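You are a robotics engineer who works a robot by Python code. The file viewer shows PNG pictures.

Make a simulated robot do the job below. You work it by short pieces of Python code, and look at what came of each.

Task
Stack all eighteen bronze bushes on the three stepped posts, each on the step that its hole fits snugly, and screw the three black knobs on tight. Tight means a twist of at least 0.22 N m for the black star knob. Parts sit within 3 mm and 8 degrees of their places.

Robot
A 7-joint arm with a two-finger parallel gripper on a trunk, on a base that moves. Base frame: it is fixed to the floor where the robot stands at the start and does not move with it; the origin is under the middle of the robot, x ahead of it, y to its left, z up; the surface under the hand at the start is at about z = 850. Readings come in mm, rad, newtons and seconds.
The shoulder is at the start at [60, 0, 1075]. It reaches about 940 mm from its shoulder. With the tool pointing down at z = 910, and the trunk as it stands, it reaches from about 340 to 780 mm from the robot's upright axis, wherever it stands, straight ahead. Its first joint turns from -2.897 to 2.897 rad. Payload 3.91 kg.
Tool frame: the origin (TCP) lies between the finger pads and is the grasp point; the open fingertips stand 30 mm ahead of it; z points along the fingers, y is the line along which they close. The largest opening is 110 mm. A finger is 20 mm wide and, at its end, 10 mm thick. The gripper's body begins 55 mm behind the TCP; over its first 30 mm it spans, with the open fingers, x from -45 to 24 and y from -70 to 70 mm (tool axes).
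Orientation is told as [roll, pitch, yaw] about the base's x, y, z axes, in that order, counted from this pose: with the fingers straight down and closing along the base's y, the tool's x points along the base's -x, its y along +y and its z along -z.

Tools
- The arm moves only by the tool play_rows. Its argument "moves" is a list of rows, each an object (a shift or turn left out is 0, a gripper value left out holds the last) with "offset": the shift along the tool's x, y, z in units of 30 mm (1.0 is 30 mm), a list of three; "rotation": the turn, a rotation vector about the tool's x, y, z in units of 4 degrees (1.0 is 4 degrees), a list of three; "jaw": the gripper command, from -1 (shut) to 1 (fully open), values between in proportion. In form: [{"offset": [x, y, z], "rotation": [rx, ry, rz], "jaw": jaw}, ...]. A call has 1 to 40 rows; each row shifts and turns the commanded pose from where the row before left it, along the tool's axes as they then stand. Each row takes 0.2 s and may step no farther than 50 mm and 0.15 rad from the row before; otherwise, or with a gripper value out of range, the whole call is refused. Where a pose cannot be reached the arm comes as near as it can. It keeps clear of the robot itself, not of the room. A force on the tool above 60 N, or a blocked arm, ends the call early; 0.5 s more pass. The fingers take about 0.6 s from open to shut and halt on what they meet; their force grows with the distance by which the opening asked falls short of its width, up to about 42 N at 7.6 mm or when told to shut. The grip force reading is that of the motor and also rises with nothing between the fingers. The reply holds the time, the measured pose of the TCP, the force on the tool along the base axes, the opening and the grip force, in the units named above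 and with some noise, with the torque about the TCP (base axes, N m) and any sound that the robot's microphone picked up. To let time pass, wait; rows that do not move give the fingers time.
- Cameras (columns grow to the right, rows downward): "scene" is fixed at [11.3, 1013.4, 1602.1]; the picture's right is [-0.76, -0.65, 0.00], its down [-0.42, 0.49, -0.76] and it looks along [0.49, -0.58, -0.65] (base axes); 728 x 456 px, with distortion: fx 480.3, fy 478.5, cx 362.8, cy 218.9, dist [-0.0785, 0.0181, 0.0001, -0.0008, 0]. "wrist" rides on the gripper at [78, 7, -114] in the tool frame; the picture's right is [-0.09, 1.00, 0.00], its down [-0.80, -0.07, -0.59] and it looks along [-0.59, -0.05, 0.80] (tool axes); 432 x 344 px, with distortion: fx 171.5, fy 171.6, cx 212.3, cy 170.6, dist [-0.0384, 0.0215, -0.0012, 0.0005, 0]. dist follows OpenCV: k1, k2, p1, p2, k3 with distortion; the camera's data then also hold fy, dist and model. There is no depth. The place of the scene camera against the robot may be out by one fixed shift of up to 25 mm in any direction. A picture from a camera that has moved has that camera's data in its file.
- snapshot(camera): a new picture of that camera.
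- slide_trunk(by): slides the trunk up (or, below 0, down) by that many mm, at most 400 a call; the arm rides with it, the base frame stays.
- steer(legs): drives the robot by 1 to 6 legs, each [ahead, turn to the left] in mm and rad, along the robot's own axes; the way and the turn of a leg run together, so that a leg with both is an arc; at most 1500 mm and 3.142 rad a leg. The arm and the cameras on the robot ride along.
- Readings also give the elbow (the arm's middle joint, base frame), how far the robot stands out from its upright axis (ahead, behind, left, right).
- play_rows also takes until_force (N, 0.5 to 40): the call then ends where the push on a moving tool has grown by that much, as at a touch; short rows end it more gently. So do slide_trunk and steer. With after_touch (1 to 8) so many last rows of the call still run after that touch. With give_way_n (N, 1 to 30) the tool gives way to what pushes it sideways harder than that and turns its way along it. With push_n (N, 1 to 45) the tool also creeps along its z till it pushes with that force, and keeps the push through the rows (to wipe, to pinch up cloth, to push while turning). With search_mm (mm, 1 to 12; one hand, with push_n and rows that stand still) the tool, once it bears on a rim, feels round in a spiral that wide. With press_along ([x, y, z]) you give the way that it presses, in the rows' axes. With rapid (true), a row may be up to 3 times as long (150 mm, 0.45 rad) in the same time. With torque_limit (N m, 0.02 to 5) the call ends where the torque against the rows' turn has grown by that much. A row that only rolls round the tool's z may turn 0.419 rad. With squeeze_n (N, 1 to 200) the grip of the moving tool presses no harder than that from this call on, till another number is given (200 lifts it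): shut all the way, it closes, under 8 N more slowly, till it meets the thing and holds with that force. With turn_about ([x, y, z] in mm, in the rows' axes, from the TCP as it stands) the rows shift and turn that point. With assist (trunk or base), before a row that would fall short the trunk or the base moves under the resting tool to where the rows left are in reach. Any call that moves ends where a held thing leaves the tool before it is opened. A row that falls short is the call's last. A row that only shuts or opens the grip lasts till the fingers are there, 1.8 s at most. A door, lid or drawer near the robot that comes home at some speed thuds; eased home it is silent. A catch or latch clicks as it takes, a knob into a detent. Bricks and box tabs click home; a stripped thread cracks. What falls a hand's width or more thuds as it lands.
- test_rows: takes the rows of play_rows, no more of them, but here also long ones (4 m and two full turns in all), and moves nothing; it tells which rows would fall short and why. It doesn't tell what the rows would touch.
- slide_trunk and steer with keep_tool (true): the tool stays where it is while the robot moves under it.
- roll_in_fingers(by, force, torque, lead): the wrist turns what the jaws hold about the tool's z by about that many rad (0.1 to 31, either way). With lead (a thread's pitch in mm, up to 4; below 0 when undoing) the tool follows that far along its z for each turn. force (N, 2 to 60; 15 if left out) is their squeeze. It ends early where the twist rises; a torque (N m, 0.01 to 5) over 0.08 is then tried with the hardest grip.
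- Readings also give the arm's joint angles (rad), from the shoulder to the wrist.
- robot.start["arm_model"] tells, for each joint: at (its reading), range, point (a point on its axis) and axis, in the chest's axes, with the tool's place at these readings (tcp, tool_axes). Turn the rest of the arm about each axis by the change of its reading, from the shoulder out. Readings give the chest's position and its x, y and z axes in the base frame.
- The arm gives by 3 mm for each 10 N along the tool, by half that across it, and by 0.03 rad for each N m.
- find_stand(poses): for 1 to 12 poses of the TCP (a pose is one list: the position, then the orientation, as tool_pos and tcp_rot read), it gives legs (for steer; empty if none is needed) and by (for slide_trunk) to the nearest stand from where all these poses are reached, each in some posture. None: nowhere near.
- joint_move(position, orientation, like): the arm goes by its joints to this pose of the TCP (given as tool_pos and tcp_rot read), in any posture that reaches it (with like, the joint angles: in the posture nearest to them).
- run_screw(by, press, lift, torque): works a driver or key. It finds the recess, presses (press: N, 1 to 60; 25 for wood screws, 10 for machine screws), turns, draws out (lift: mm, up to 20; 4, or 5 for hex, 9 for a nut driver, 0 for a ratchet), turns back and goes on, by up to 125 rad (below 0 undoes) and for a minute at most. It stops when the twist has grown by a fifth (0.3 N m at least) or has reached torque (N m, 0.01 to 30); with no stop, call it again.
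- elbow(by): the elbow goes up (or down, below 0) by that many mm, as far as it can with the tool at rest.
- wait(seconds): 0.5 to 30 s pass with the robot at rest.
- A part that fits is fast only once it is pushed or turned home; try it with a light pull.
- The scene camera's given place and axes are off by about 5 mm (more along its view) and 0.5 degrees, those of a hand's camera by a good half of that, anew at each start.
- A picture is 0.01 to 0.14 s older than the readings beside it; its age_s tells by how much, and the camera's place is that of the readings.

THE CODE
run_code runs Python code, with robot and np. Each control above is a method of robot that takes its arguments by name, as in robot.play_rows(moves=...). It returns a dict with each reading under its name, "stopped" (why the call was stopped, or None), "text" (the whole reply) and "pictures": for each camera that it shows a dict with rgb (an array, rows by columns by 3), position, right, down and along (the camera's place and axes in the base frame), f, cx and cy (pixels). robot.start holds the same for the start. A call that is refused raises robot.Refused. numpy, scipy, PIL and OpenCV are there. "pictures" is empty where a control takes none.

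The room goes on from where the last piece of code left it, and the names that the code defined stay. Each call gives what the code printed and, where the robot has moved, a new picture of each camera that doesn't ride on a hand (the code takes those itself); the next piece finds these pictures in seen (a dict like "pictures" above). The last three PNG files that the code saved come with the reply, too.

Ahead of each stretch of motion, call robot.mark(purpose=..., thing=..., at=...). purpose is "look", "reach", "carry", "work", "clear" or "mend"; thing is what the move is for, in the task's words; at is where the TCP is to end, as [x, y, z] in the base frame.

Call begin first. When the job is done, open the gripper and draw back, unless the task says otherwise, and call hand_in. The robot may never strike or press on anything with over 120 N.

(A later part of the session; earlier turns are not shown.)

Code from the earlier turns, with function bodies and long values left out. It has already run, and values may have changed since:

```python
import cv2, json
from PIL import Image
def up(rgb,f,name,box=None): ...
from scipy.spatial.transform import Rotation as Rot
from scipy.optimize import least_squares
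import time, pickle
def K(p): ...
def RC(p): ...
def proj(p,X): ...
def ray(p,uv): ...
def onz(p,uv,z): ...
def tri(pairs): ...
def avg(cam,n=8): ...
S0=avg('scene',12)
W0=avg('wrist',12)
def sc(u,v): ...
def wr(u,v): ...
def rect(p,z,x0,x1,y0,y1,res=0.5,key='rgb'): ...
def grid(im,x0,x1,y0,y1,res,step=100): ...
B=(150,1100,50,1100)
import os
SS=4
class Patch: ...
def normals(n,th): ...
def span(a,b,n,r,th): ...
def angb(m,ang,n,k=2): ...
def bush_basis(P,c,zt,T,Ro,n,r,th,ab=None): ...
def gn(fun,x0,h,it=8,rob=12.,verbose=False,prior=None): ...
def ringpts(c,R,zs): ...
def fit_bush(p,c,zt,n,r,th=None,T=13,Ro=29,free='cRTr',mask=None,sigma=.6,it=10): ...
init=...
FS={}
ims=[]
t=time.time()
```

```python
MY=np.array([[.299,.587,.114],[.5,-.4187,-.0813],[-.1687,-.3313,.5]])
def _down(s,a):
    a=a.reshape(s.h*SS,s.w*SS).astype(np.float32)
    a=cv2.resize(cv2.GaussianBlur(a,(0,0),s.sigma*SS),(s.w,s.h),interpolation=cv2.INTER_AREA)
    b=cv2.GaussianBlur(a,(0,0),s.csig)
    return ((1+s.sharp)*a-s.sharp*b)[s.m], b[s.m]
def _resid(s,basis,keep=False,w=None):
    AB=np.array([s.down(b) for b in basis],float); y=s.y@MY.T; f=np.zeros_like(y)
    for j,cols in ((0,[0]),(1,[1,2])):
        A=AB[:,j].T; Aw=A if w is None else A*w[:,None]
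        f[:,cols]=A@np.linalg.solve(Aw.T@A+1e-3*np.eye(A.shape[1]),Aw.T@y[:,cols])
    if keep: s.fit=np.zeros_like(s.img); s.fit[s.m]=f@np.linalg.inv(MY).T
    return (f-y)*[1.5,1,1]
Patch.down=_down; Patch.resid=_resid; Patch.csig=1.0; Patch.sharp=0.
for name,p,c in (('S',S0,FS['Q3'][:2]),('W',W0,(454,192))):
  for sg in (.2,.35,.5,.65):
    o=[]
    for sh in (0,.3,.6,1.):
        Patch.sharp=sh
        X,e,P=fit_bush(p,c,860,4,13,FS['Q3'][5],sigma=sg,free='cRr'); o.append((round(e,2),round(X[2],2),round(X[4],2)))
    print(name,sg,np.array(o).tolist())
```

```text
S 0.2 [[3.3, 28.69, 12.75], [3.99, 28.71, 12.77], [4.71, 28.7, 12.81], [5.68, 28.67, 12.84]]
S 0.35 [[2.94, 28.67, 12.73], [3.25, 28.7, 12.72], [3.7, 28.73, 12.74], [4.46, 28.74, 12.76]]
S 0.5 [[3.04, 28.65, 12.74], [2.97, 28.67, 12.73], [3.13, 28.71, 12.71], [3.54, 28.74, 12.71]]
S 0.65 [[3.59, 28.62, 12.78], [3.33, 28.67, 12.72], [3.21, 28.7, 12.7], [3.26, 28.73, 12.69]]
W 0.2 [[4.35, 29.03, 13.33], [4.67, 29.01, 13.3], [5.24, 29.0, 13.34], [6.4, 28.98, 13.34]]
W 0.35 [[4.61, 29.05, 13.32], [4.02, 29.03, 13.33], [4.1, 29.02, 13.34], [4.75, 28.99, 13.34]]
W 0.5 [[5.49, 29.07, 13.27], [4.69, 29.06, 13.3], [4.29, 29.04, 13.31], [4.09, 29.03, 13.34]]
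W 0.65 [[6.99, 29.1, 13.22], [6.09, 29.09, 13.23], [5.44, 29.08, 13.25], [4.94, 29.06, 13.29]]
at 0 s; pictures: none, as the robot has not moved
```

```python
_pi=Patch.__init__
def _init(s,p,pts,margin=4,sigma=None,mask=None):
    _pi(s,p,pts,margin,0.4,mask); s.sharp=0.5 if p['f']<300 else 0.05
Patch.__init__=_init
def post_basis(P,c,z0,hs,rs,n,th,rst,hst,k0=0,stack=None):
    """steps k0..5 are bare; below k0 a stack of bushes (Ro,ztop,rhole,centre)"""
    N=len(P.sl); done=np.zeros(N,bool); tops=np.zeros(N); side=np.zeros(N); ang=np.zeros(N); hh=np.zeros(N); lev=np.zeros(N); out=[]
    zt=z0+6*hs
    a,b=P.at(zt+hst,c),P.at(zt,c); ti,to,ai,_=span(a,b,0,rst,0)
    m=(ti<=0)&(to>=0); s=(ti>0)&(ti<1)&(ti<to); out+=[m*1.]+angb(s*1.,ai,0,1); done|=m|s
    for k in range(5,k0-1,-1):
        zb=z0+k*hs if (k>k0 or stack is None) else stack[1]
        a,b=P.at(z0+(k+1)*hs,c),P.at(zb,c); ti,to,ai,_=span(a,b,n,rs[k],th)
        m=(ti<=0)&(to>=0)&~done; s=(ti>0)&(ti<1)&(ti<to)&~done
        tops[m]=1; side[s]=1; ang[s]=ai[s]; hh[s]=ti[s]; lev[m|s]=(k-2.5)/2.5; done|=m|s
    sb=angb(side,ang,n,2); out+=[tops,tops*lev,side*hh]+sb+[q*lev for q in sb]
    bg=~done*1.
    if stack is None:
        b=P.at(z0,c); rb=np.hypot(*b.T); out+=[bg,bg*b[:,0]/30,bg*b[:,1]/30,bg*np.exp(-np.maximum(rb-rs[0],0)/12)]
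    else:
        out+=[q*bg for q in bush_basis(P,stack[3],stack[1],stack[1]-z0,stack[0],n,1.,th)]
        a=P.at(stack[1],c); ti,to,_,_=span(a,P.at(stack[1]-5,c),n,rs[k0-1],th); out.append(bg*((ti<=0)&(to>=0)))
    return [q for q in out if q.any()]
def bluemask(p):
    im=p['rgb'].astype(int); m=((im[...,2]-im[...,1]>14)&(im[...,2]-im[...,0]>35)); return m
def postpts(c,z0,hs,r0,r5,hst,n): 
    f=1/np.cos(np.pi/n) if n else 1
    return np.vstack([ringpts(c,r0*f,[z0,z0+hs]),ringpts(c,r5*f,[z0+6*hs+hst])])
def fit_post(p,c,z0,n,th,hs=14,r0=18,r5=6,hst=10,free=(1,1,1,1),it=12):
    P=Patch(p,postpts(c,z0,hs,r0,r5,hst,n),3)
    bm=cv2.dilate(bluemask(p).astype(np.uint8),np.ones((3,5),np.uint8))[P.v0:P.v1,P.u0:P.u1]; bm=cv2.resize(bm,None,fx=SS,fy=SS,interpolation=cv2.INTER_NEAREST).ravel()
    def fun(x,keep,w):
        B=post_basis(P,x[:2],z0,x[2],np.linspace(x[3],x[4],6),n,x[6],4,x[5]); B.append(B[-4]*bm)
        return [P.resid(B,keep,None if w is None else w[0])]
    s=np.linalg.norm(p['position']-[*c,z0+40])/p['f']*.25
    x,e=gn(fun,[*c,hs,r0,r5,hst,th],[s,s,s/3*free[0],s*free[1],s*free[2],s*2*free[3],s/10 if n else 0],it)
    return x,e,P
ims=[];FP={}
for k,c,n,th in (('R',(441,855),0,0),('Q',(463,752),4,.21),('H',(485,648),6,.21+np.pi/6)):
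    best=None
    for hs in (13,14,15):
        r=fit_post(S0,c,857,n,th,hs=hs)
        if best is None or r[1]<best[1]: best=r
    x,e,P=best; FP[k]=x; print(k,x,np.degrees(x[6]),e)
    im=P.show(7); o=np.zeros((430,1000,3),np.uint8); o[:im.shape[0],:im.shape[1]]=im[:430,:1000]; ims.append(o)
Image.fromarray(np.vstack(ims)).save('s.png')
```

```text
R [442.76 856.71  14.82  18.63   4.81   7.38   0.  ] 0.0 9.416929749384327
Q [462.45 754.54  15.45  16.53   4.21  10.45   0.23] 13.454525694631688 8.450258845268294
H [483.06 651.61  15.34  17.81   4.63   5.99   0.74] 42.679047838139205 9.826131254660336
at 0 s; pictures: s.png
```

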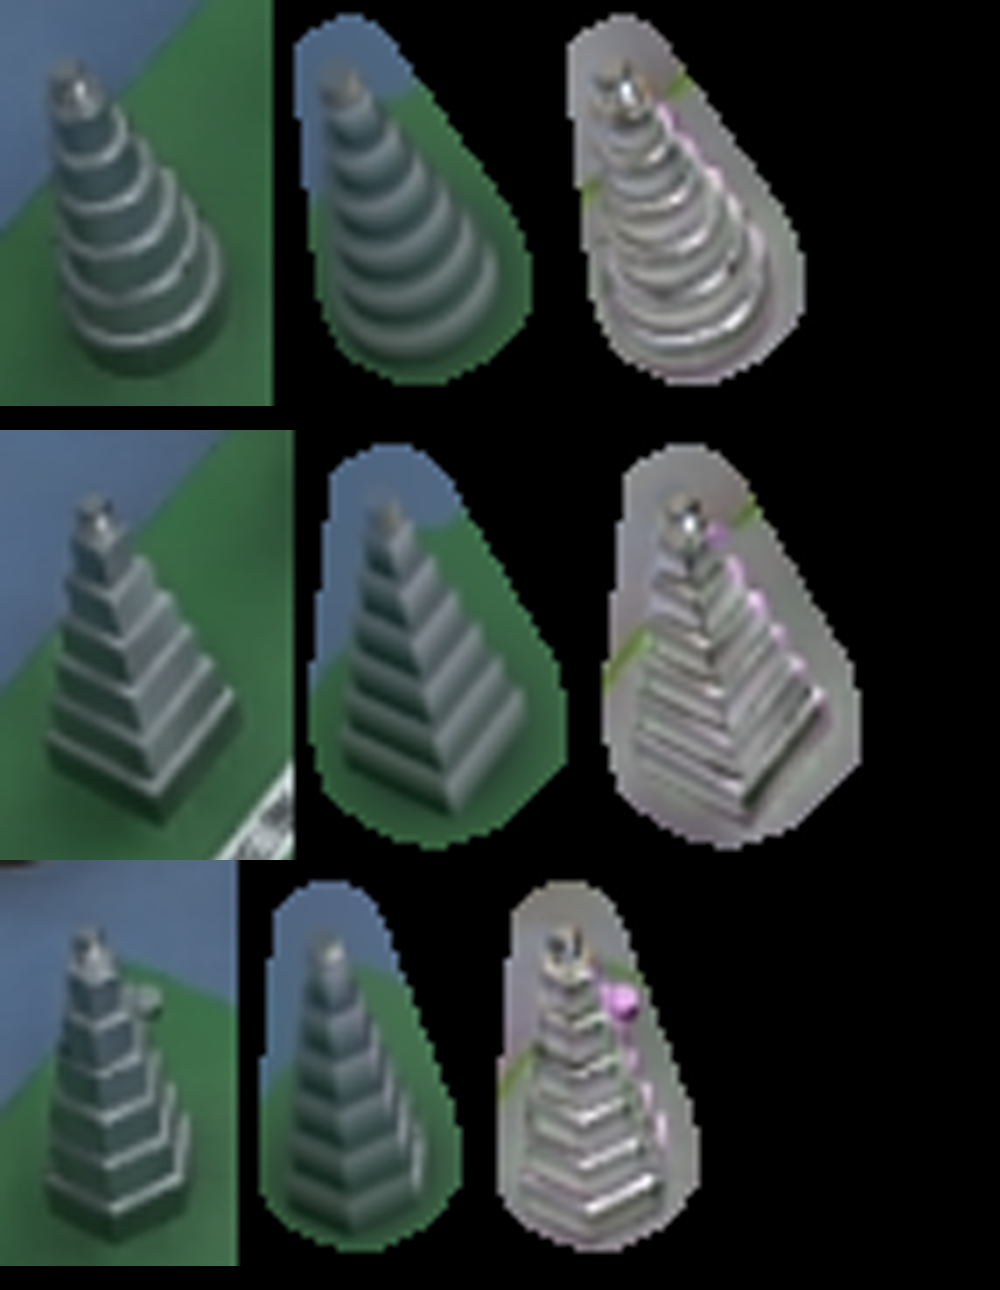

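```python
def s8(u,v): return [(u+.5)/8-.5+170,(v+.5)/8-.5+270]
uv=np.array([s8(*q) for q in [(783,803),(777,762),(763,705),(752,652),(741,592),(729,533),(657,705),(866,653),(706,437)]])
def f(x):
    c=x[:2];hs,r0,dr,th,H=x[2:]
    def cor(j,r,z): a=th+np.pi/4+j*np.pi/2; return [c[0]+r*2**.5*np.cos(a),c[1]+r*2**.5*np.sin(a),z]
    pts=[cor(1,r0,857)]+[cor(1,r0-dr*k-1,857+hs*(k+1)) for k in range(5)]+[cor(0,r0-1,857+hs),cor(2,r0-1,857+hs),[*c,857+H]]
    return (proj(S0,pts)-uv).ravel()
r=least_squares(f,[463,752,14,17,2.5,.21,95]); print(r.x,r.fun)
print(onz(S0,[s8(*q) for q in [(70,1265),(1366,287),(1040,133),(163,1232),(413,1392),(1283,280),(1060,183)]],857))
print(onz(S0,[s8(*q) for q in [(76,1290),(1362,312)]],849))
_pb=post_basis
def post_basis(P,c,z0,hs,rs,n,th,rst,hst,k0=0,stack=None,h0=None):
    N=len(P.sl); done=np.zeros(N,bool); tops=np.zeros(N); side=np.zeros(N); ang=np.zeros(N); lev=np.zeros(N); out=[]
    zt=z0+6*hs
    a,b=P.at(zt+hst,c),P.at(zt,c); ti,to,ai,_=span(a,b,0,rst,0)
    m=(ti<=0)&(to>=0); s=(ti>0)&(ti<1)&(ti<to); out+=[m*1.,m*a[:,0]/4,m*a[:,1]/4,m*(a**2).sum(1)/16]+angb(s*1.,ai,0,2); done|=m|s
    for k in range(5,k0-1,-1):
        zb=z0+k*hs if (k>k0 or stack is None) else stack[1]
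        a,b=P.at(z0+(k+1)*hs,c),P.at(zb,c); ti,to,ai,_=span(a,b,n,rs[k],th)
        m=(ti<=0)&(to>=0)&~done; s=(ti>0)&(ti<1)&(ti<to)&~done
        tops[m]=1; side[s]=1; ang[s]=ai[s]; lev[m|s]=(k-2.5)/2.5; done|=m|s
    sb=angb(side,ang,n,2); out+=[tops,tops*lev]+sb+[q*lev for q in sb]
    bg=~done*1.
    if stack is None:
        b=P.at(z0,c); rb=np.hypot(*b.T); out+=[bg,bg*b[:,0]/30,bg*b[:,1]/30,bg*np.exp(-np.maximum(rb-rs[0],0)/12)]
    else:
        out+=[q*bg for q in bush_basis(P,stack[3],stack[1],stack[1]-z0,stack[0],n,1.,th)]
        a=P.at(stack[1],c); ti,to,_,_=span(a,P.at(stack[1]-5,c),n,rs[k0-1],th); out.append(bg*((ti<=0)&(to>=0)))
    return [q for q in out if q.any()]
ims=[];FP={}
d=r.x[:2]-np.array([462.45,754.54])
for k,c,n,th,r0 in (('R',(442.7,856.7),0,0,19),('Q',(462.45,754.54),4,.21,17.5),('H',(483,651.6),6,.21+np.pi/6,18.5)):
    x,e,P=fit_post(S0,np.array(c)+d,857,n,th,hs=r.x[2],r0=r0,hst=r.x[6]-6*r.x[2]); FP[k]=x; print(k,x,np.degrees(x[6]),e)
    im=P.show(7); o=np.zeros((430,1000,3),np.uint8); o[:im.shape[0],:im.shape[1]]=im[:430,:1000]; ims.append(o)
Image.fromarray(np.vstack(ims)).save('s.png')
```

```text
[461.48 753.69  12.86  17.39   4.41   0.21 100.04] [ 0.29 -0.13 -0.05  0.28  0.19  0.31  0.05 -0.24 -0.11  0.01 -0.15  0.06  0.08 -0.41 -0.1   0.05 -0.2   0.05]
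[[468.69 934.16 857.  ]
 [442.35 575.96 857.  ]
 [540.61 592.99 857.  ]
 [460.46 917.4  857.  ]
 [395.56 904.13 857.  ]
 [459.52 587.69 857.  ]
 [524.45 601.52 857.  ]]
[[468.14 935.56 849.  ]
 [442.34 577.81 849.  ]]
R [439.41 856.85  14.11  18.46   7.28  17.15   0.  ] 0.0 11.825572197691821
Q [460.57 753.81  13.55  17.23   5.82  19.29   0.19] 11.149610127468343 10.310858831469409
H [481.75 650.8   13.28  19.49   6.83  19.73   0.69] 39.34512573424044 12.165447416820225
at 0 s; pictures: s.png
```

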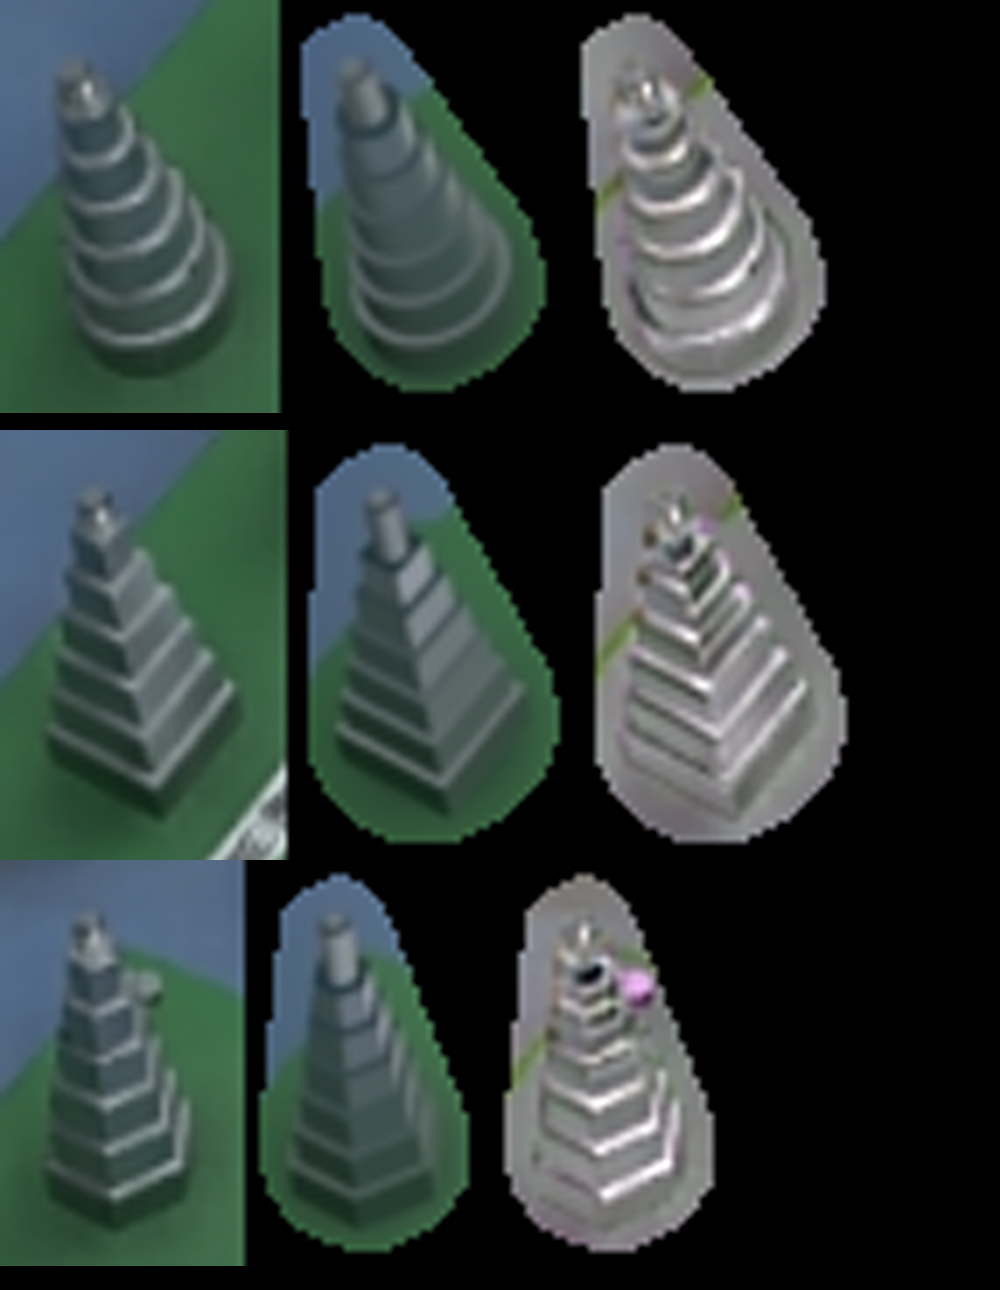

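```python
ims=[];FP={}
for k,c,n,th,r0,r5 in (('R',(440,856.7),0,0,18.7,6),('Q',(461,753.8),4,.21,17.3,4.8),('H',(482,651),6,.21+np.pi/6,18.5,6)):
    res=[fit_post(S0,np.array(c),z,n,th,hs=hs,r0=r0,r5=r5,hst=10)+(z,) for z,hs in ((855,15),(857,14.7),(855,15.5))]
    x,e,P,z=min(res,key=lambda q:q[1]); FP[k]=x; print(k,z,x,np.degrees(x[6]),e,[round(q[1],2) for q in res])
    im=P.show(7); o=np.zeros((430,1000,3),np.uint8); o[:im.shape[0],:im.shape[1]]=im[:430,:1000]; ims.append(o)
Image.fromarray(np.vstack(ims)).save('s.png')
```

```text
R 855 [439.93 857.18  15.48  18.22   6.33   9.56   0.  ] 0.0 9.725947301919131 [9.83, 9.82, 9.73]
Q 855 [460.76 754.24  15.64  16.98   5.08   9.3    0.21] 12.254663730631187 8.757344859519264 [8.78, 8.85, 8.76]
H 857 [480.   652.72  15.46  18.29   6.39   9.41   0.7 ] 40.14203676801688 10.434672157614262 [10.58, 10.43, 10.48]
at 0 s; pictures: s.png
```

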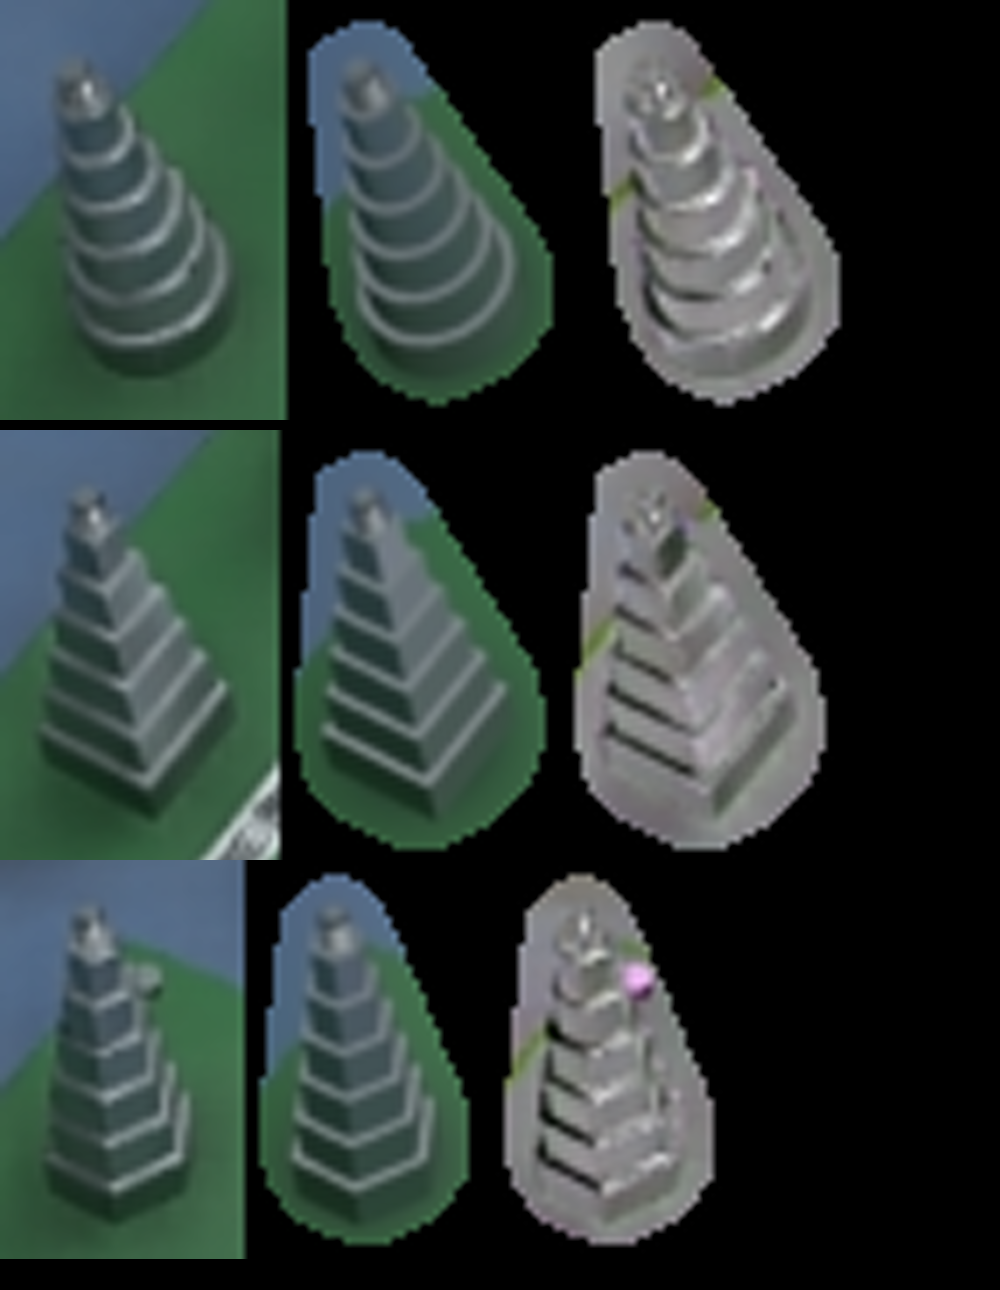

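```python
up(S0['rgb'],3,'s.png',(330,100,728,456))
print('feet',onz(S0,[(419,391),(442,345),(519,192),(532,168)],0))
print('base',onz(S0,[(463,428)],30),onz(S0,[(531,317),(468,400)],200))
print('chest',onz(S0,[(604,184),(547,258),(690,331)],915),onz(S0,[(541,281),(680,352)],850))
AM=robot.start['arm_model']; AX=np.array(AM['axis']); AX/=np.linalg.norm(AX,axis=1)[:,None]; PT=np.array(AM['point']); Q0=np.array(AM['at']); RG=np.array(AM['range'])
def fk(q):
    p=np.array(AM['tcp']); R=np.array(AM['tool_axes']).T
    for i in range(6,-1,-1):
        Ri=Rot.from_rotvec(AX[i]*(q[i]-Q0[i])).as_matrix(); p=Ri@(p-PT[i])+PT[i]; R=Ri@R
    return p,R
R0=np.diag([-1.,1,-1])
def Rrpy(rpy): return Rot.from_euler('xyz',rpy).as_matrix()@R0
def rpyR(R): return Rot.from_matrix(R@R0).as_euler('xyz')
def Ryt(yaw,tilt): return Rrpy([0,tilt,yaw])
print(Ryt(0,.4))
print(robot.find_stand(poses=[[885,317,882,0,0,0],[872,451,882,0,0,0],[415,492,882,0,0.2,.3],[440,857,900,0,0.45,0.5],[440,857,1030,0,0.45,0.5],[460,200,882,0,0,0],[434,336,882,0,.45,0]]))
```

```text
feet [[  447.77   184.23     0.  ]
 [  495.24   -38.49     0.  ]
 [  723.8  -1167.1      0.  ]
 [  772.55 -1439.51     0.  ]]
base [[243.88 217.41  30.  ]] [[ 249.98 -220.3   200.  ]
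 [ 255.89  214.2   200.  ]]
chest [[ 168.79  -92.9   915.  ]
 [ 170.08  247.03  915.  ]
 [-110.9   253.71  915.  ]] [[ 165.59  248.61  850.  ]
 [-119.16  246.97  850.  ]]
[[-0.92  0.   -0.39]
 [ 0.    1.    0.  ]
 [ 0.39  0.   -0.92]]
{'stopped': None, 'text': 'legs: [[0.0, 1.03], [437.3, 0.0], [0.0, -0.768]]\nby: -200.0', 'legs': [[0.0, 1.03], [437.3, 0.0], [0.0, -0.768]], 'by': -200.0, 'pictures': {}}
at 0 s; pictures: scene, s.png
```

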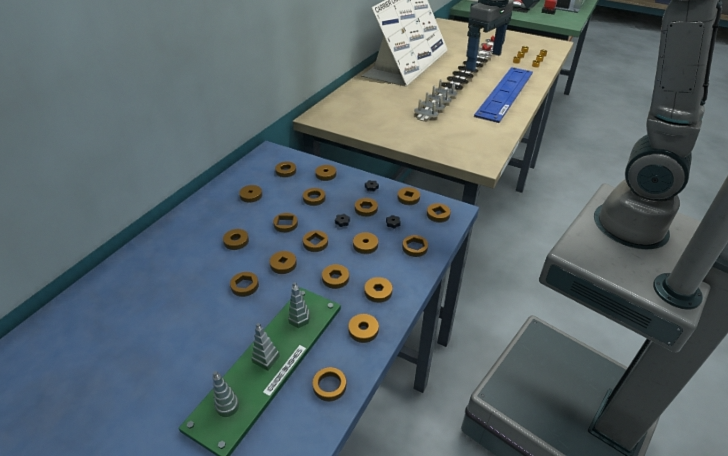

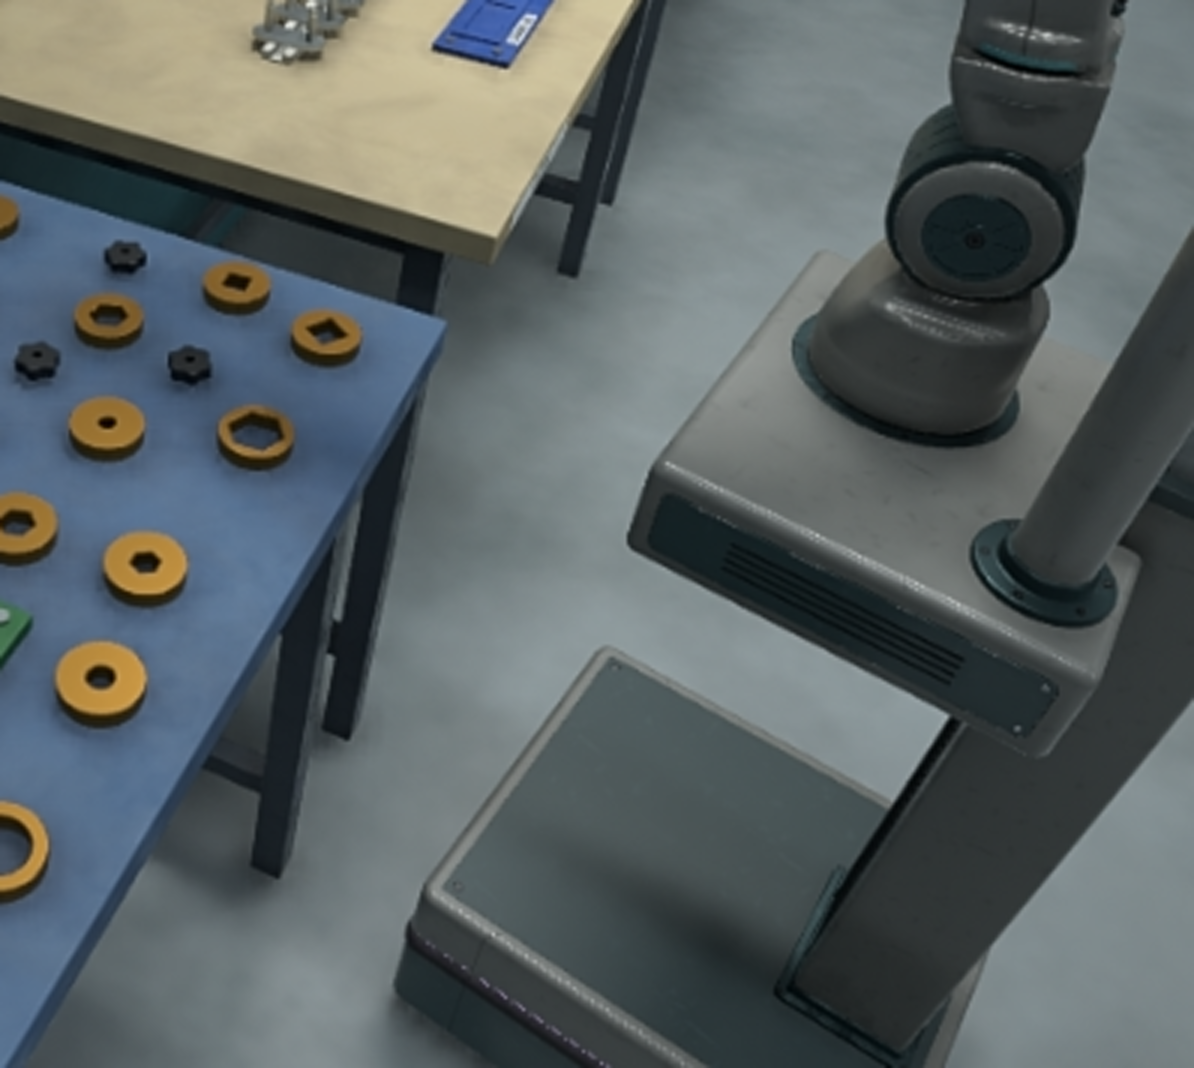

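```python
def simlegs(legs):
    x=y=h=0; out=[]
    for L,a in legs:
        for i in range(100):
            x+=L/100*np.cos(h+a/200); y+=L/100*np.sin(h+a/200); h+=a/100; out.append((x,y,h))
    return np.array(out)
mk=lambda v:[[0,v[0]],[v[1],0],[160,.23-v[0]]]
v=least_squares(lambda v:simlegs(mk(v))[-1,:2]-[108,370],[1.4,240]).x; legs=mk(v); print(legs)
tr=simlegs(legs); nT=np.array([np.cos(.207),np.sin(.207)])
def corners(tr,c): return tr[:,:2]+np.c_[c[0]*np.cos(tr[:,2])-c[1]*np.sin(tr[:,2]),c[0]*np.sin(tr[:,2])+c[1]*np.cos(tr[:,2])]
cl=[414-(corners(tr,c)@nT).max() for c in [(172,-100),(172,265)]]; bl=[460-(corners(tr,c)@nT).max() for c in [(255,-225),(255,225),(-255,-225)]]
print(cl,bl)
assert min(cl)>30 and min(bl)>10
LOG=[]
robot.mark(purpose='reach',thing='bronze bushes',at=[571,498,1215])
r=robot.steer(legs=[[float(a),float(b)] for a,b in legs]); LOG.append(r); print(r['text'])
W1=avg('wrist',3); up(W1['rgb'],3,'w.png'); print(W1['position'])
```

```text
[[0, np.float64(1.521801181115659)], [np.float64(255.77571701236218), 0], [160, np.float64(-1.2918011811156591)]]
[np.float64(58.00708722803756), np.float64(66.40134708845017)] [np.float64(1.0919573098424848), np.float64(28.50338073187146), np.float64(242.1359280306122)]
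Traceback (most recent call last):
  File "code10", line 14, in <module>
    assert min(cl)>30 and min(bl)>10
           ^^^^^^^^^^^^^^^^^^^^^^^^^
AssertionError
at 0 s; pictures: none, as the robot has not moved
```

```python
for La in (60,160,220,280):
    mk=lambda v:[[0,v[0]],[v[1],0],[La,.23-v[0]]]
    v=least_squares(lambda v:simlegs(mk(v))[-1,:2]-[105,370],[1.4,240]).x; legs=mk(v); tr=simlegs(legs)
    cl=[414-(corners(tr,c)@nT).max() for c in [(172,-100),(172,265)]]; bl=[460-(corners(tr,c)@nT).max() for c in [(255,-225),(255,225)]]
    print(np.array(legs).ravel(),np.array(cl),np.array(bl),np.linalg.norm(corners(tr,(255,-225))-[440,175],axis=1).min(),np.linalg.norm(corners(tr,(526,20))-[11,1013],axis=1).min())
    if min(cl)>30 and min(bl)>10: break
assert min(cl)>30 and min(bl)>10
LOG=[]
robot.mark(purpose='reach',thing='bronze bushes',at=[568,498,1215])
r=robot.steer(legs=[[float(a),float(b)] for a,b in legs]); LOG.append(r); print(r['text'])
W1=avg('wrist',3); up(W1['rgb'],3,'w.png'); print(W1['position'])
```

```text
[  0.     1.37 335.64   0.    60.    -1.14] [55.54 69.34] [-27.91  31.44] 49.138816573609326 214.1088511400292
[  0.     1.53 255.35   0.   160.    -1.3 ] [60.94 69.34] [ 3.72 31.44] 49.13881657361253 227.3602518602912
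[  0.     1.64 207.73   0.   220.    -1.41] [60.94 69.34] [13.38 31.44] 49.13881657360525 250.5976421175474
time: 9.0
tool_pos: [573.0, 502.7, 1216.2]
tcp_rot: [-0.001, -0.001, 0.22]
contact_force: [0.7, -0.7, 0.4]
ft_torque: [0.0, 0.0, 0.01]
opening: 109.8
gripper_force: 0.0
joint angles: [-0.145, 0.086, -0.108, 1.676, 0.01, 1.381, 0.035]
elbow: [230.8, 412.9, 1452.2]
trunk travel left (down, up): [-520.0, 90.0]
robot x, y, heading: [108.3, 378.3, 0.22]
stands out: [526.0, 257.0, 269.0, 258.0]
chest position: [107.7, 377.4, 1075.9]
chest axes: [[0.9755, 0.2199, -0.0001], [-0.2199, 0.9755, -0.0001], [0.0001, 0.0001, 1.0]]
[ 495.2  492.9 1329.5]
at 9 s; pictures: scene, w.png
```

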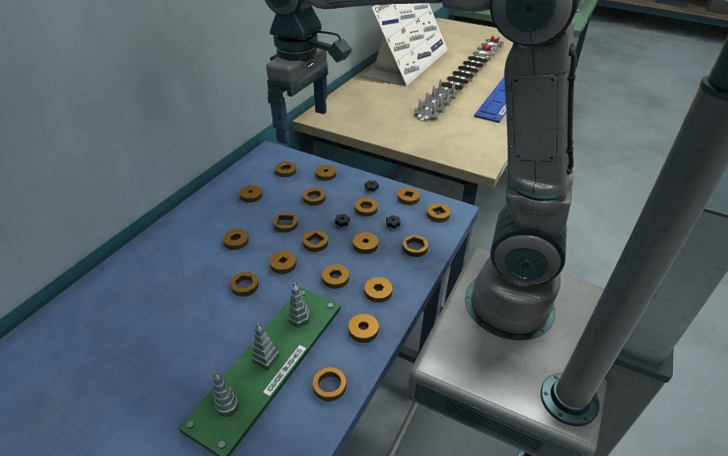

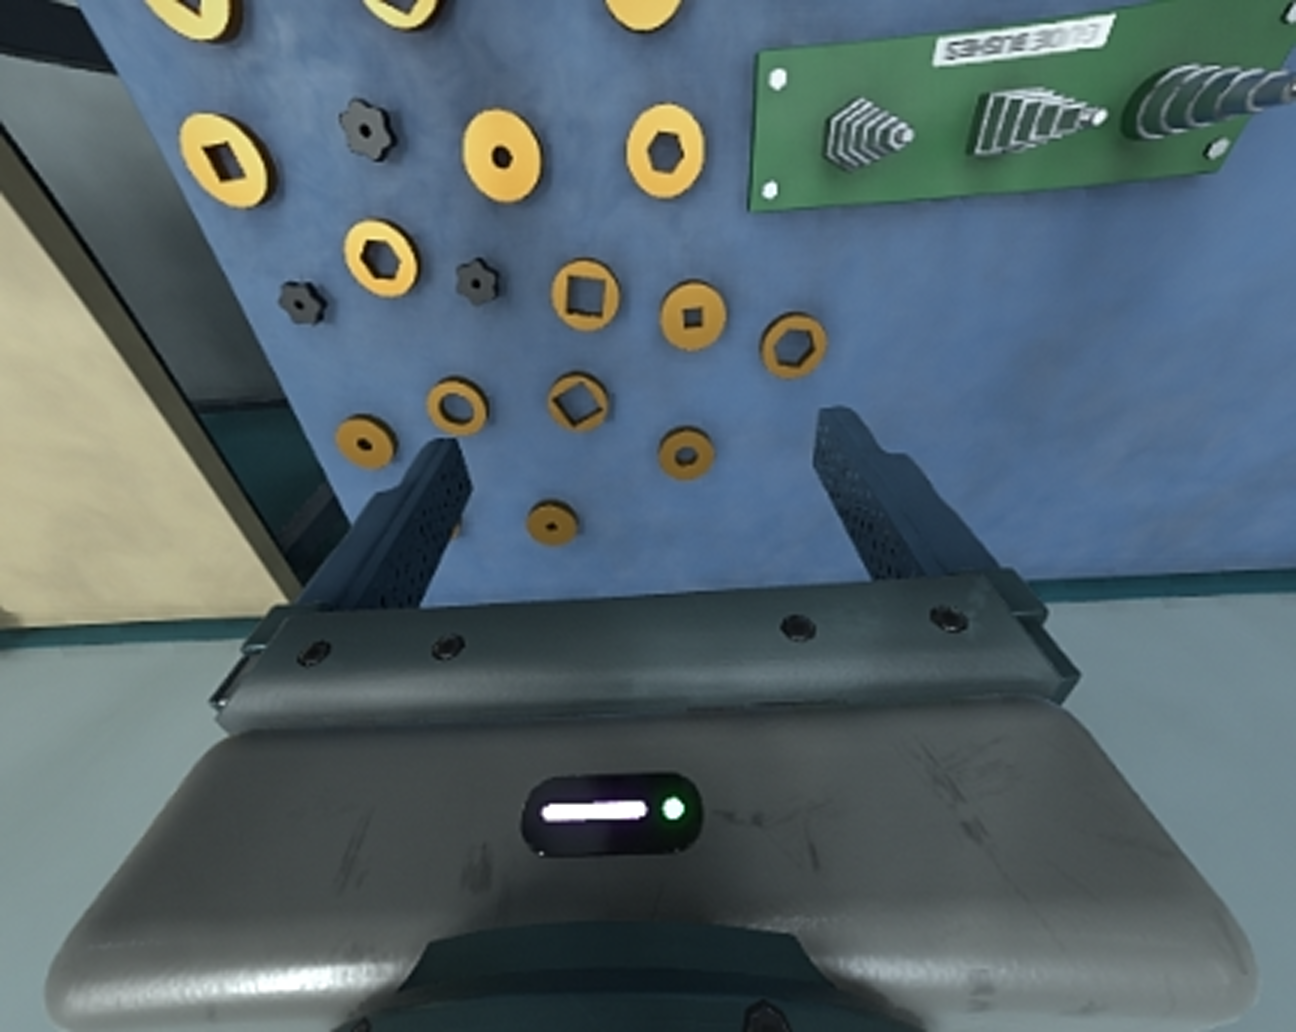

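```python
def pose(r): return np.array(r['tool_pos'],float),Rrpy(r['tcp_rot'])
for r_,w in ((robot.start,W0),(r,W1)):
    p_,R_=pose(r_); print(R_.T@(w['position']-p_), np.round(RC(w)@R_,4).tolist())
S1=seen['scene']; up(S1['rgb'],7,'s.png',(250,0,370,150))
NS={'R':0,'Q':4,'H':6}
def handmask():
    m=np.ones((344,432),np.uint8)
    poly=np.array([(0,1032),(0,900),(200,700),(235,640),(270,600),(295,595),(370,485),(395,480),(425,432),(462,432),(478,485),(428,602),(860,578),(807,465),(815,402),(855,400),(890,448),(912,450),(1000,562),(1030,572),(1090,675),(1296,950),(1296,1032)])/3
    cv2.fillPoly(m,[np.round(poly).astype(np.int32)],0); return m>0
HM=handmask()
def visible(p,c,zt,mask,R=30):
    uv=np.round(proj(p,ringpts(c,R,[zt,zt-13]))).astype(int); H,W=mask.shape
    cc=(np.array([*c,zt])-p['position'])@RC(p).T
    if cc[2]<20 or np.hypot(cc[0],cc[1])>1.6*cc[2]: return 0
    ok=(uv[:,0]>1)&(uv[:,0]<W-2)&(uv[:,1]>1)&(uv[:,1]<H-2)
    return mask[uv[ok,1],uv[ok,0]].sum()/len(uv)
for k in FS:
    X,e,P=fit_bush(S0,FS[k][:2],860,NS[k[0]],FS[k][4],FS[k][5]); FS[k]=X
OBS=[]
for k,X in FS.items(): OBS.append(dict(v='S0',k=k,uv=proj(S0,[*X[:2],860])[0],X=X,z=860))
VIEWS={'S0':S0,'W0':W0,'W1':W1}
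for vn,d in (('W0',(-5,-6)),('W1',(-4,-4))):
    p=VIEWS[vn]
    for k,X0 in FS.items():
        if visible(p,X0[:2]+d,860,HM)<.97: continue
        X,e,P=fit_bush(p,X0[:2]+d,860,NS[k[0]],X0[4],X0[5],free='c')
        X,e,P=fit_bush(p,X[:2],860,NS[k[0]],X0[4],X0[5],free='cRr')
        print(vn,k,X[:2]-X0[:2],X[2:5],round(np.degrees(X[5]-X0[5]),1),round(e,1)); OBS.append(dict(v=vn,k=k,uv=proj(p,[*X[:2],860])[0],X=X,z=860))
up(W1['rgb'],8,'w.png',(250,0,432,80))
```

```text
[  77.67    8.01 -113.45] [[-0.0851, 0.9964, 0.0024], [-0.8024, -0.0671, -0.593], [-0.5907, -0.0524, 0.8052]]
[  77.95    7.3  -113.39] [[-0.0864, 0.9963, -0.0027], [-0.8026, -0.0712, -0.5923], [-0.5902, -0.049, 0.8057]]
W0 R4 [-3.61 -0.77] [29.29 13.   11.59] 0.0 7.4
W0 R6 [-6.14 -4.95] [29.13 13.    6.78] 0.0 3.7
W0 Q1 [-3.58 -3.6 ] [29.26 13.   17.68] -0.2 6.4
W0 Q2 [-5.04 -3.32] [29.37 13.   15.29] 0.7 5.1
W0 Q3 [-5.08 -9.29] [29.03 13.   13.33] -0.7 4.0
W0 Q4 [-3.93 -9.33] [28.83 13.   10.69] -1.3 3.2
W0 Q5 [-5.4  -1.21] [29.53 13.    7.6 ] 1.7 5.4
W0 H1 [-6.59 -6.49] [28.99 13.   19.74] -0.4 4.5
W0 H3 [-3.64 -7.21] [28.9  13.   14.59] 0.6 3.4
W1 R4 [-3.   -6.07] [28.96 13.   11.92] 0.0 2.7
W1 R6 [-5.3  -8.53] [29.   13.    7.33] 0.0 5.7
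W1 Q1 [-3.19 -7.97] [28.79 13.   18.11] -0.6 5.4
W1 Q2 [-4.34 -7.31] [28.87 13.   15.98] -0.6 5.9
W1 Q4 [ -3.61 -11.91] [28.95 13.   10.77] -0.7 6.5
W1 Q5 [-4.69 -6.11] [28.82 13.    8.44] 2.9 4.0
W1 Q6 [-1.18 -8.23] [28.98 13.    5.2 ] 3.5 3.6
W1 H2 [-4.95 -4.78] [29.   13.   17.35] -0.2 3.7
W1 H3 [ -3.22 -10.63] [29.03 13.   14.74] -0.3 7.4
W1 H4 [-5.92 -6.66] [28.91 13.   12.56] 0.2 5.6
W1 H6 [ -1.57 -11.34] [29.04 13.    6.76] -0.3 4.0
at 9 s; pictures: s.png, w.png
```

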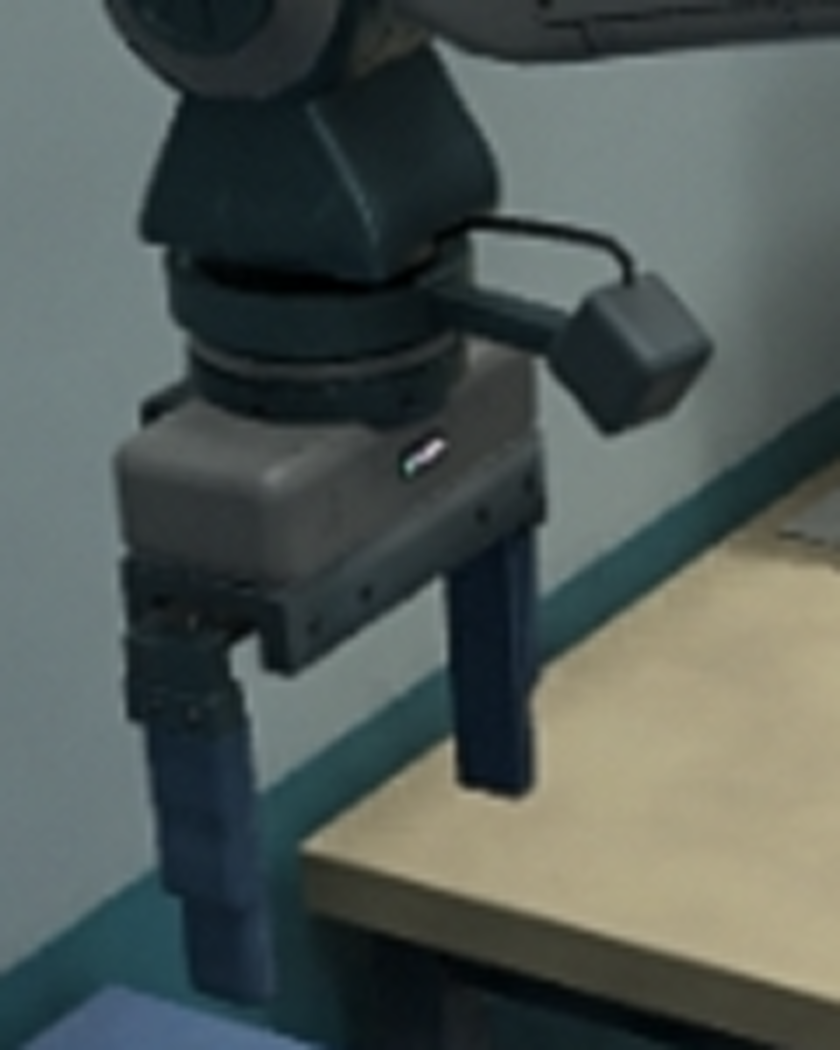

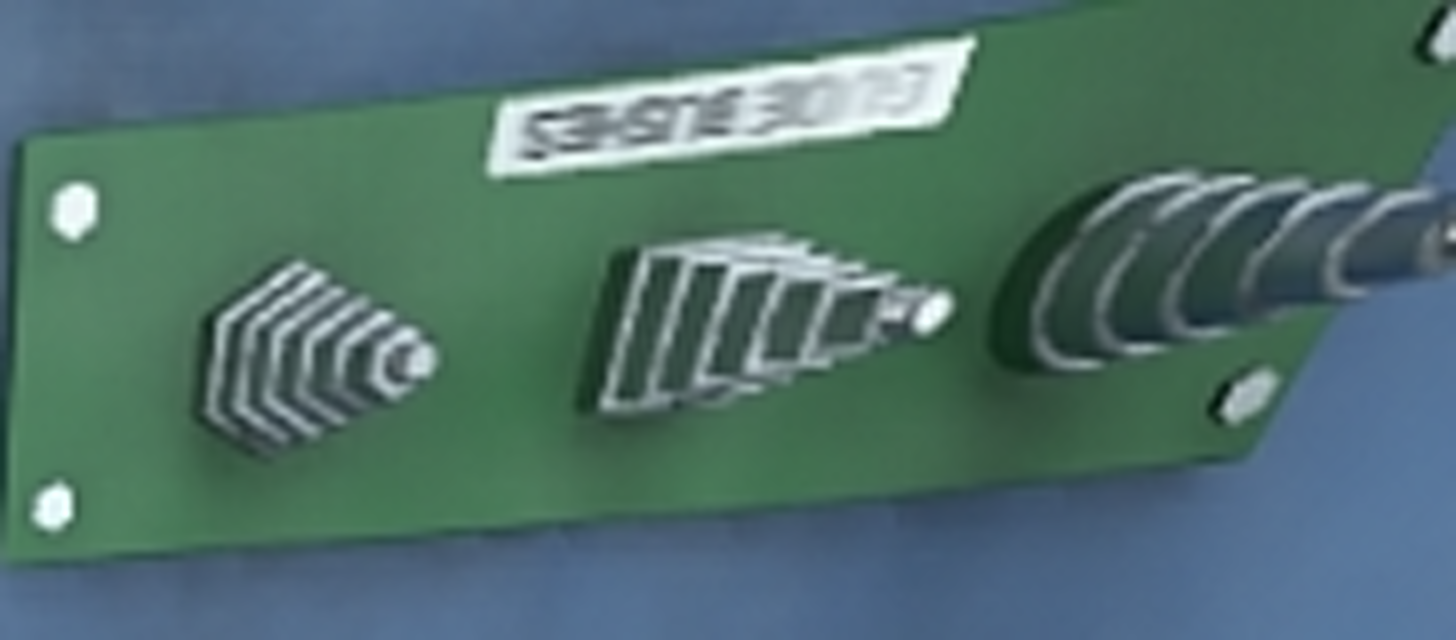

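```python
from scipy.spatial.transform import Slerp
class G: pass
G.p,G.R=np.array([572.8,502.8,1216.1]),Ryt(.22,0); G.jaw=1.; G.r=r
def jw(mm): return float(np.clip(mm/55-1,-1,1))
def curve(pts,rad):
    pts=[np.array(p,float) for p in pts]; out=[pts[0]]
    for i in range(1,len(pts)-1):
        a,b,c=pts[i-1:i+2]; la,lc=np.linalg.norm(a-b),np.linalg.norm(c-b); rr=rad[i-1] if np.ndim(rad) else rad
        if la<1e-6 or lc<1e-6: continue
        A=b+(a-b)/la*min(rr,la*(.95 if i==1 else .5)); C=b+(c-b)/lc*min(rr,lc*(.95 if i==len(pts)-2 else .5))
        for t in np.linspace(0,1,15): out.append((1-t)**2*A+2*t*(1-t)*b+t*t*C)
    out.append(pts[-1]); out=np.array(out); s=np.r_[0,np.cumsum(np.linalg.norm(np.diff(out,axis=0),axis=1)+1e-9)]
    return out,s
def plan(way,R1=None,jaw=None,rad=40,v=44,acc=16,rot=(0,0),jawspan=(0,0),ref=np.zeros(3),vend=None):
    """way: waypoints of the tool point ref; rot/jawspan: mm left free at the start and the end"""
    R1=G.R if R1 is None else R1; jaw=G.jaw if jaw is None else jaw
    C,s=curve([G.p+G.R@ref]+list(way),rad); L=s[-1]; rv=Rot.from_matrix(R1@G.R.T).as_rotvec()
    def ramp(d,sp):
        u=np.clip((d-sp[0])/max(L-sp[0]-sp[1],1e-9),0,1); return .5*u+.5*u*u*(3-2*u)
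    for N in range(1,41):
        i=np.arange(N); cap=np.minimum(np.minimum((i+.6)*acc,(N-i-.4)*(vend or acc)),v)
        if cap.sum()<L: continue
        d=np.cumsum(cap)/cap.sum()*L; f=ramp(d,rot); f[-1]=1
        if np.diff(np.r_[0,f]).max()*np.linalg.norm(rv)>.145: continue
        Rs=[Rot.from_rotvec(rv*q).as_matrix()@G.R for q in f]; Ps=np.stack([np.interp(d,s,C[:,j]) for j in range(3)],1)-np.array([R@ref for R in Rs])
        if np.linalg.norm(np.diff(np.vstack([G.p,Ps]),axis=0),axis=1).max()>49.5: continue
        g=ramp(d,jawspan); g[-1]=1
        return [(P_,R_,G.jaw+(jaw-G.jaw)*q) for P_,R_,q in zip(Ps,Rs,g)]
    raise ValueError('too long')
def rows(pl):
    p,R=G.p,G.R; out=[]
    for P_,R_,j in pl:
        out.append(dict(offset=(R.T@(P_-p)/30).tolist(),rotation=(Rot.from_matrix(R.T@R_).as_rotvec()/np.radians(4)).tolist(),jaw=float(np.clip(j,-1,1)))); p,R=P_,R_
    return out
KNOWN={'stopped','text','time','tool_pos','tcp_rot','contact_force','ft_torque','opening','gripper_force','joint angles','elbow','trunk travel left (down, up)','robot x, y, heading','stands out','chest position','chest axes','pictures'}
def brief(r):
    p,R=pose(r); extra=[l for l in r['text'].split('\n') if l.split(':')[0] not in KNOWN]
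    print('t',r['time'],'pos',p,'err',p-G.p,'mrad',np.round(1000*Rot.from_matrix(R@G.R.T).as_rotvec()),'F',r['contact_force'],'M',r['ft_torque'],'open',r['opening'],r['gripper_force'],'stop',r['stopped'],extra)
def play(pl,**kw):
    r=robot.play_rows(moves=rows(pl),**kw); G.p,G.R,G.jaw=pl[-1]; G.r=r; LOG.append({k:v for k,v in r.items() if k!='pictures'}); brief(r)
    if r['stopped'] or any(k in kw for k in ('push_n','give_way_n')): G.p,G.R=pose(r)
    return r
TIP=np.array([0,0,30.])
pl=plan([[455,680,1085]],Ryt(.22,.22),jw(78))
print(len(pl),robot.test_rows(moves=rows(pl+[(np.array([348,712,880.]),Ryt(.22,.44),0),(np.array([447,852,890.]),Ryt(.22,.44),0)]))['text'])
robot.mark(purpose='reach',thing='bronze bush with the largest round hole',at=[348,712,880])
r=play(pl); print(r['pictures'].keys(),r['joint angles'],r['chest position'])
W2=avg('wrist',3); up(W2['rgb'],3,'w.png'); print(W2['position'],r['pictures'].get('wrist',{}).get('position'))
for w,R_,p_ in ((W2,G.R,G.p),): print(R_.T@(w['position']-p_), np.round(RC(w)@R_,4).tolist())
```

```text
9 every row is in reach
t 11.5 pos [ 456.   680.1 1086.7] err [1.  0.1 1.7] mrad [ 3. -1.  1.] F [0.2, 0.6, 0.2] M [0.04, 0.01, 0.05] open 77.5 0.1 stop None ["joints allow a turn about the tool's z of: [2.618, -3.665]"]
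dict_keys([]) [-0.415, 0.241, 0.106, 1.876, 0.093, 1.215, 0.482] [107.5, 377.4, 1075.9]
[ 403.2  676.2 1213.2] None
[  78.12    7.6  -113.9 ] [[-0.0884, 0.9961, -0.0029], [-0.799, -0.0726, -0.5969], [-0.5948, -0.0505, 0.8023]]
at 12 s; pictures: scene, w.png
```

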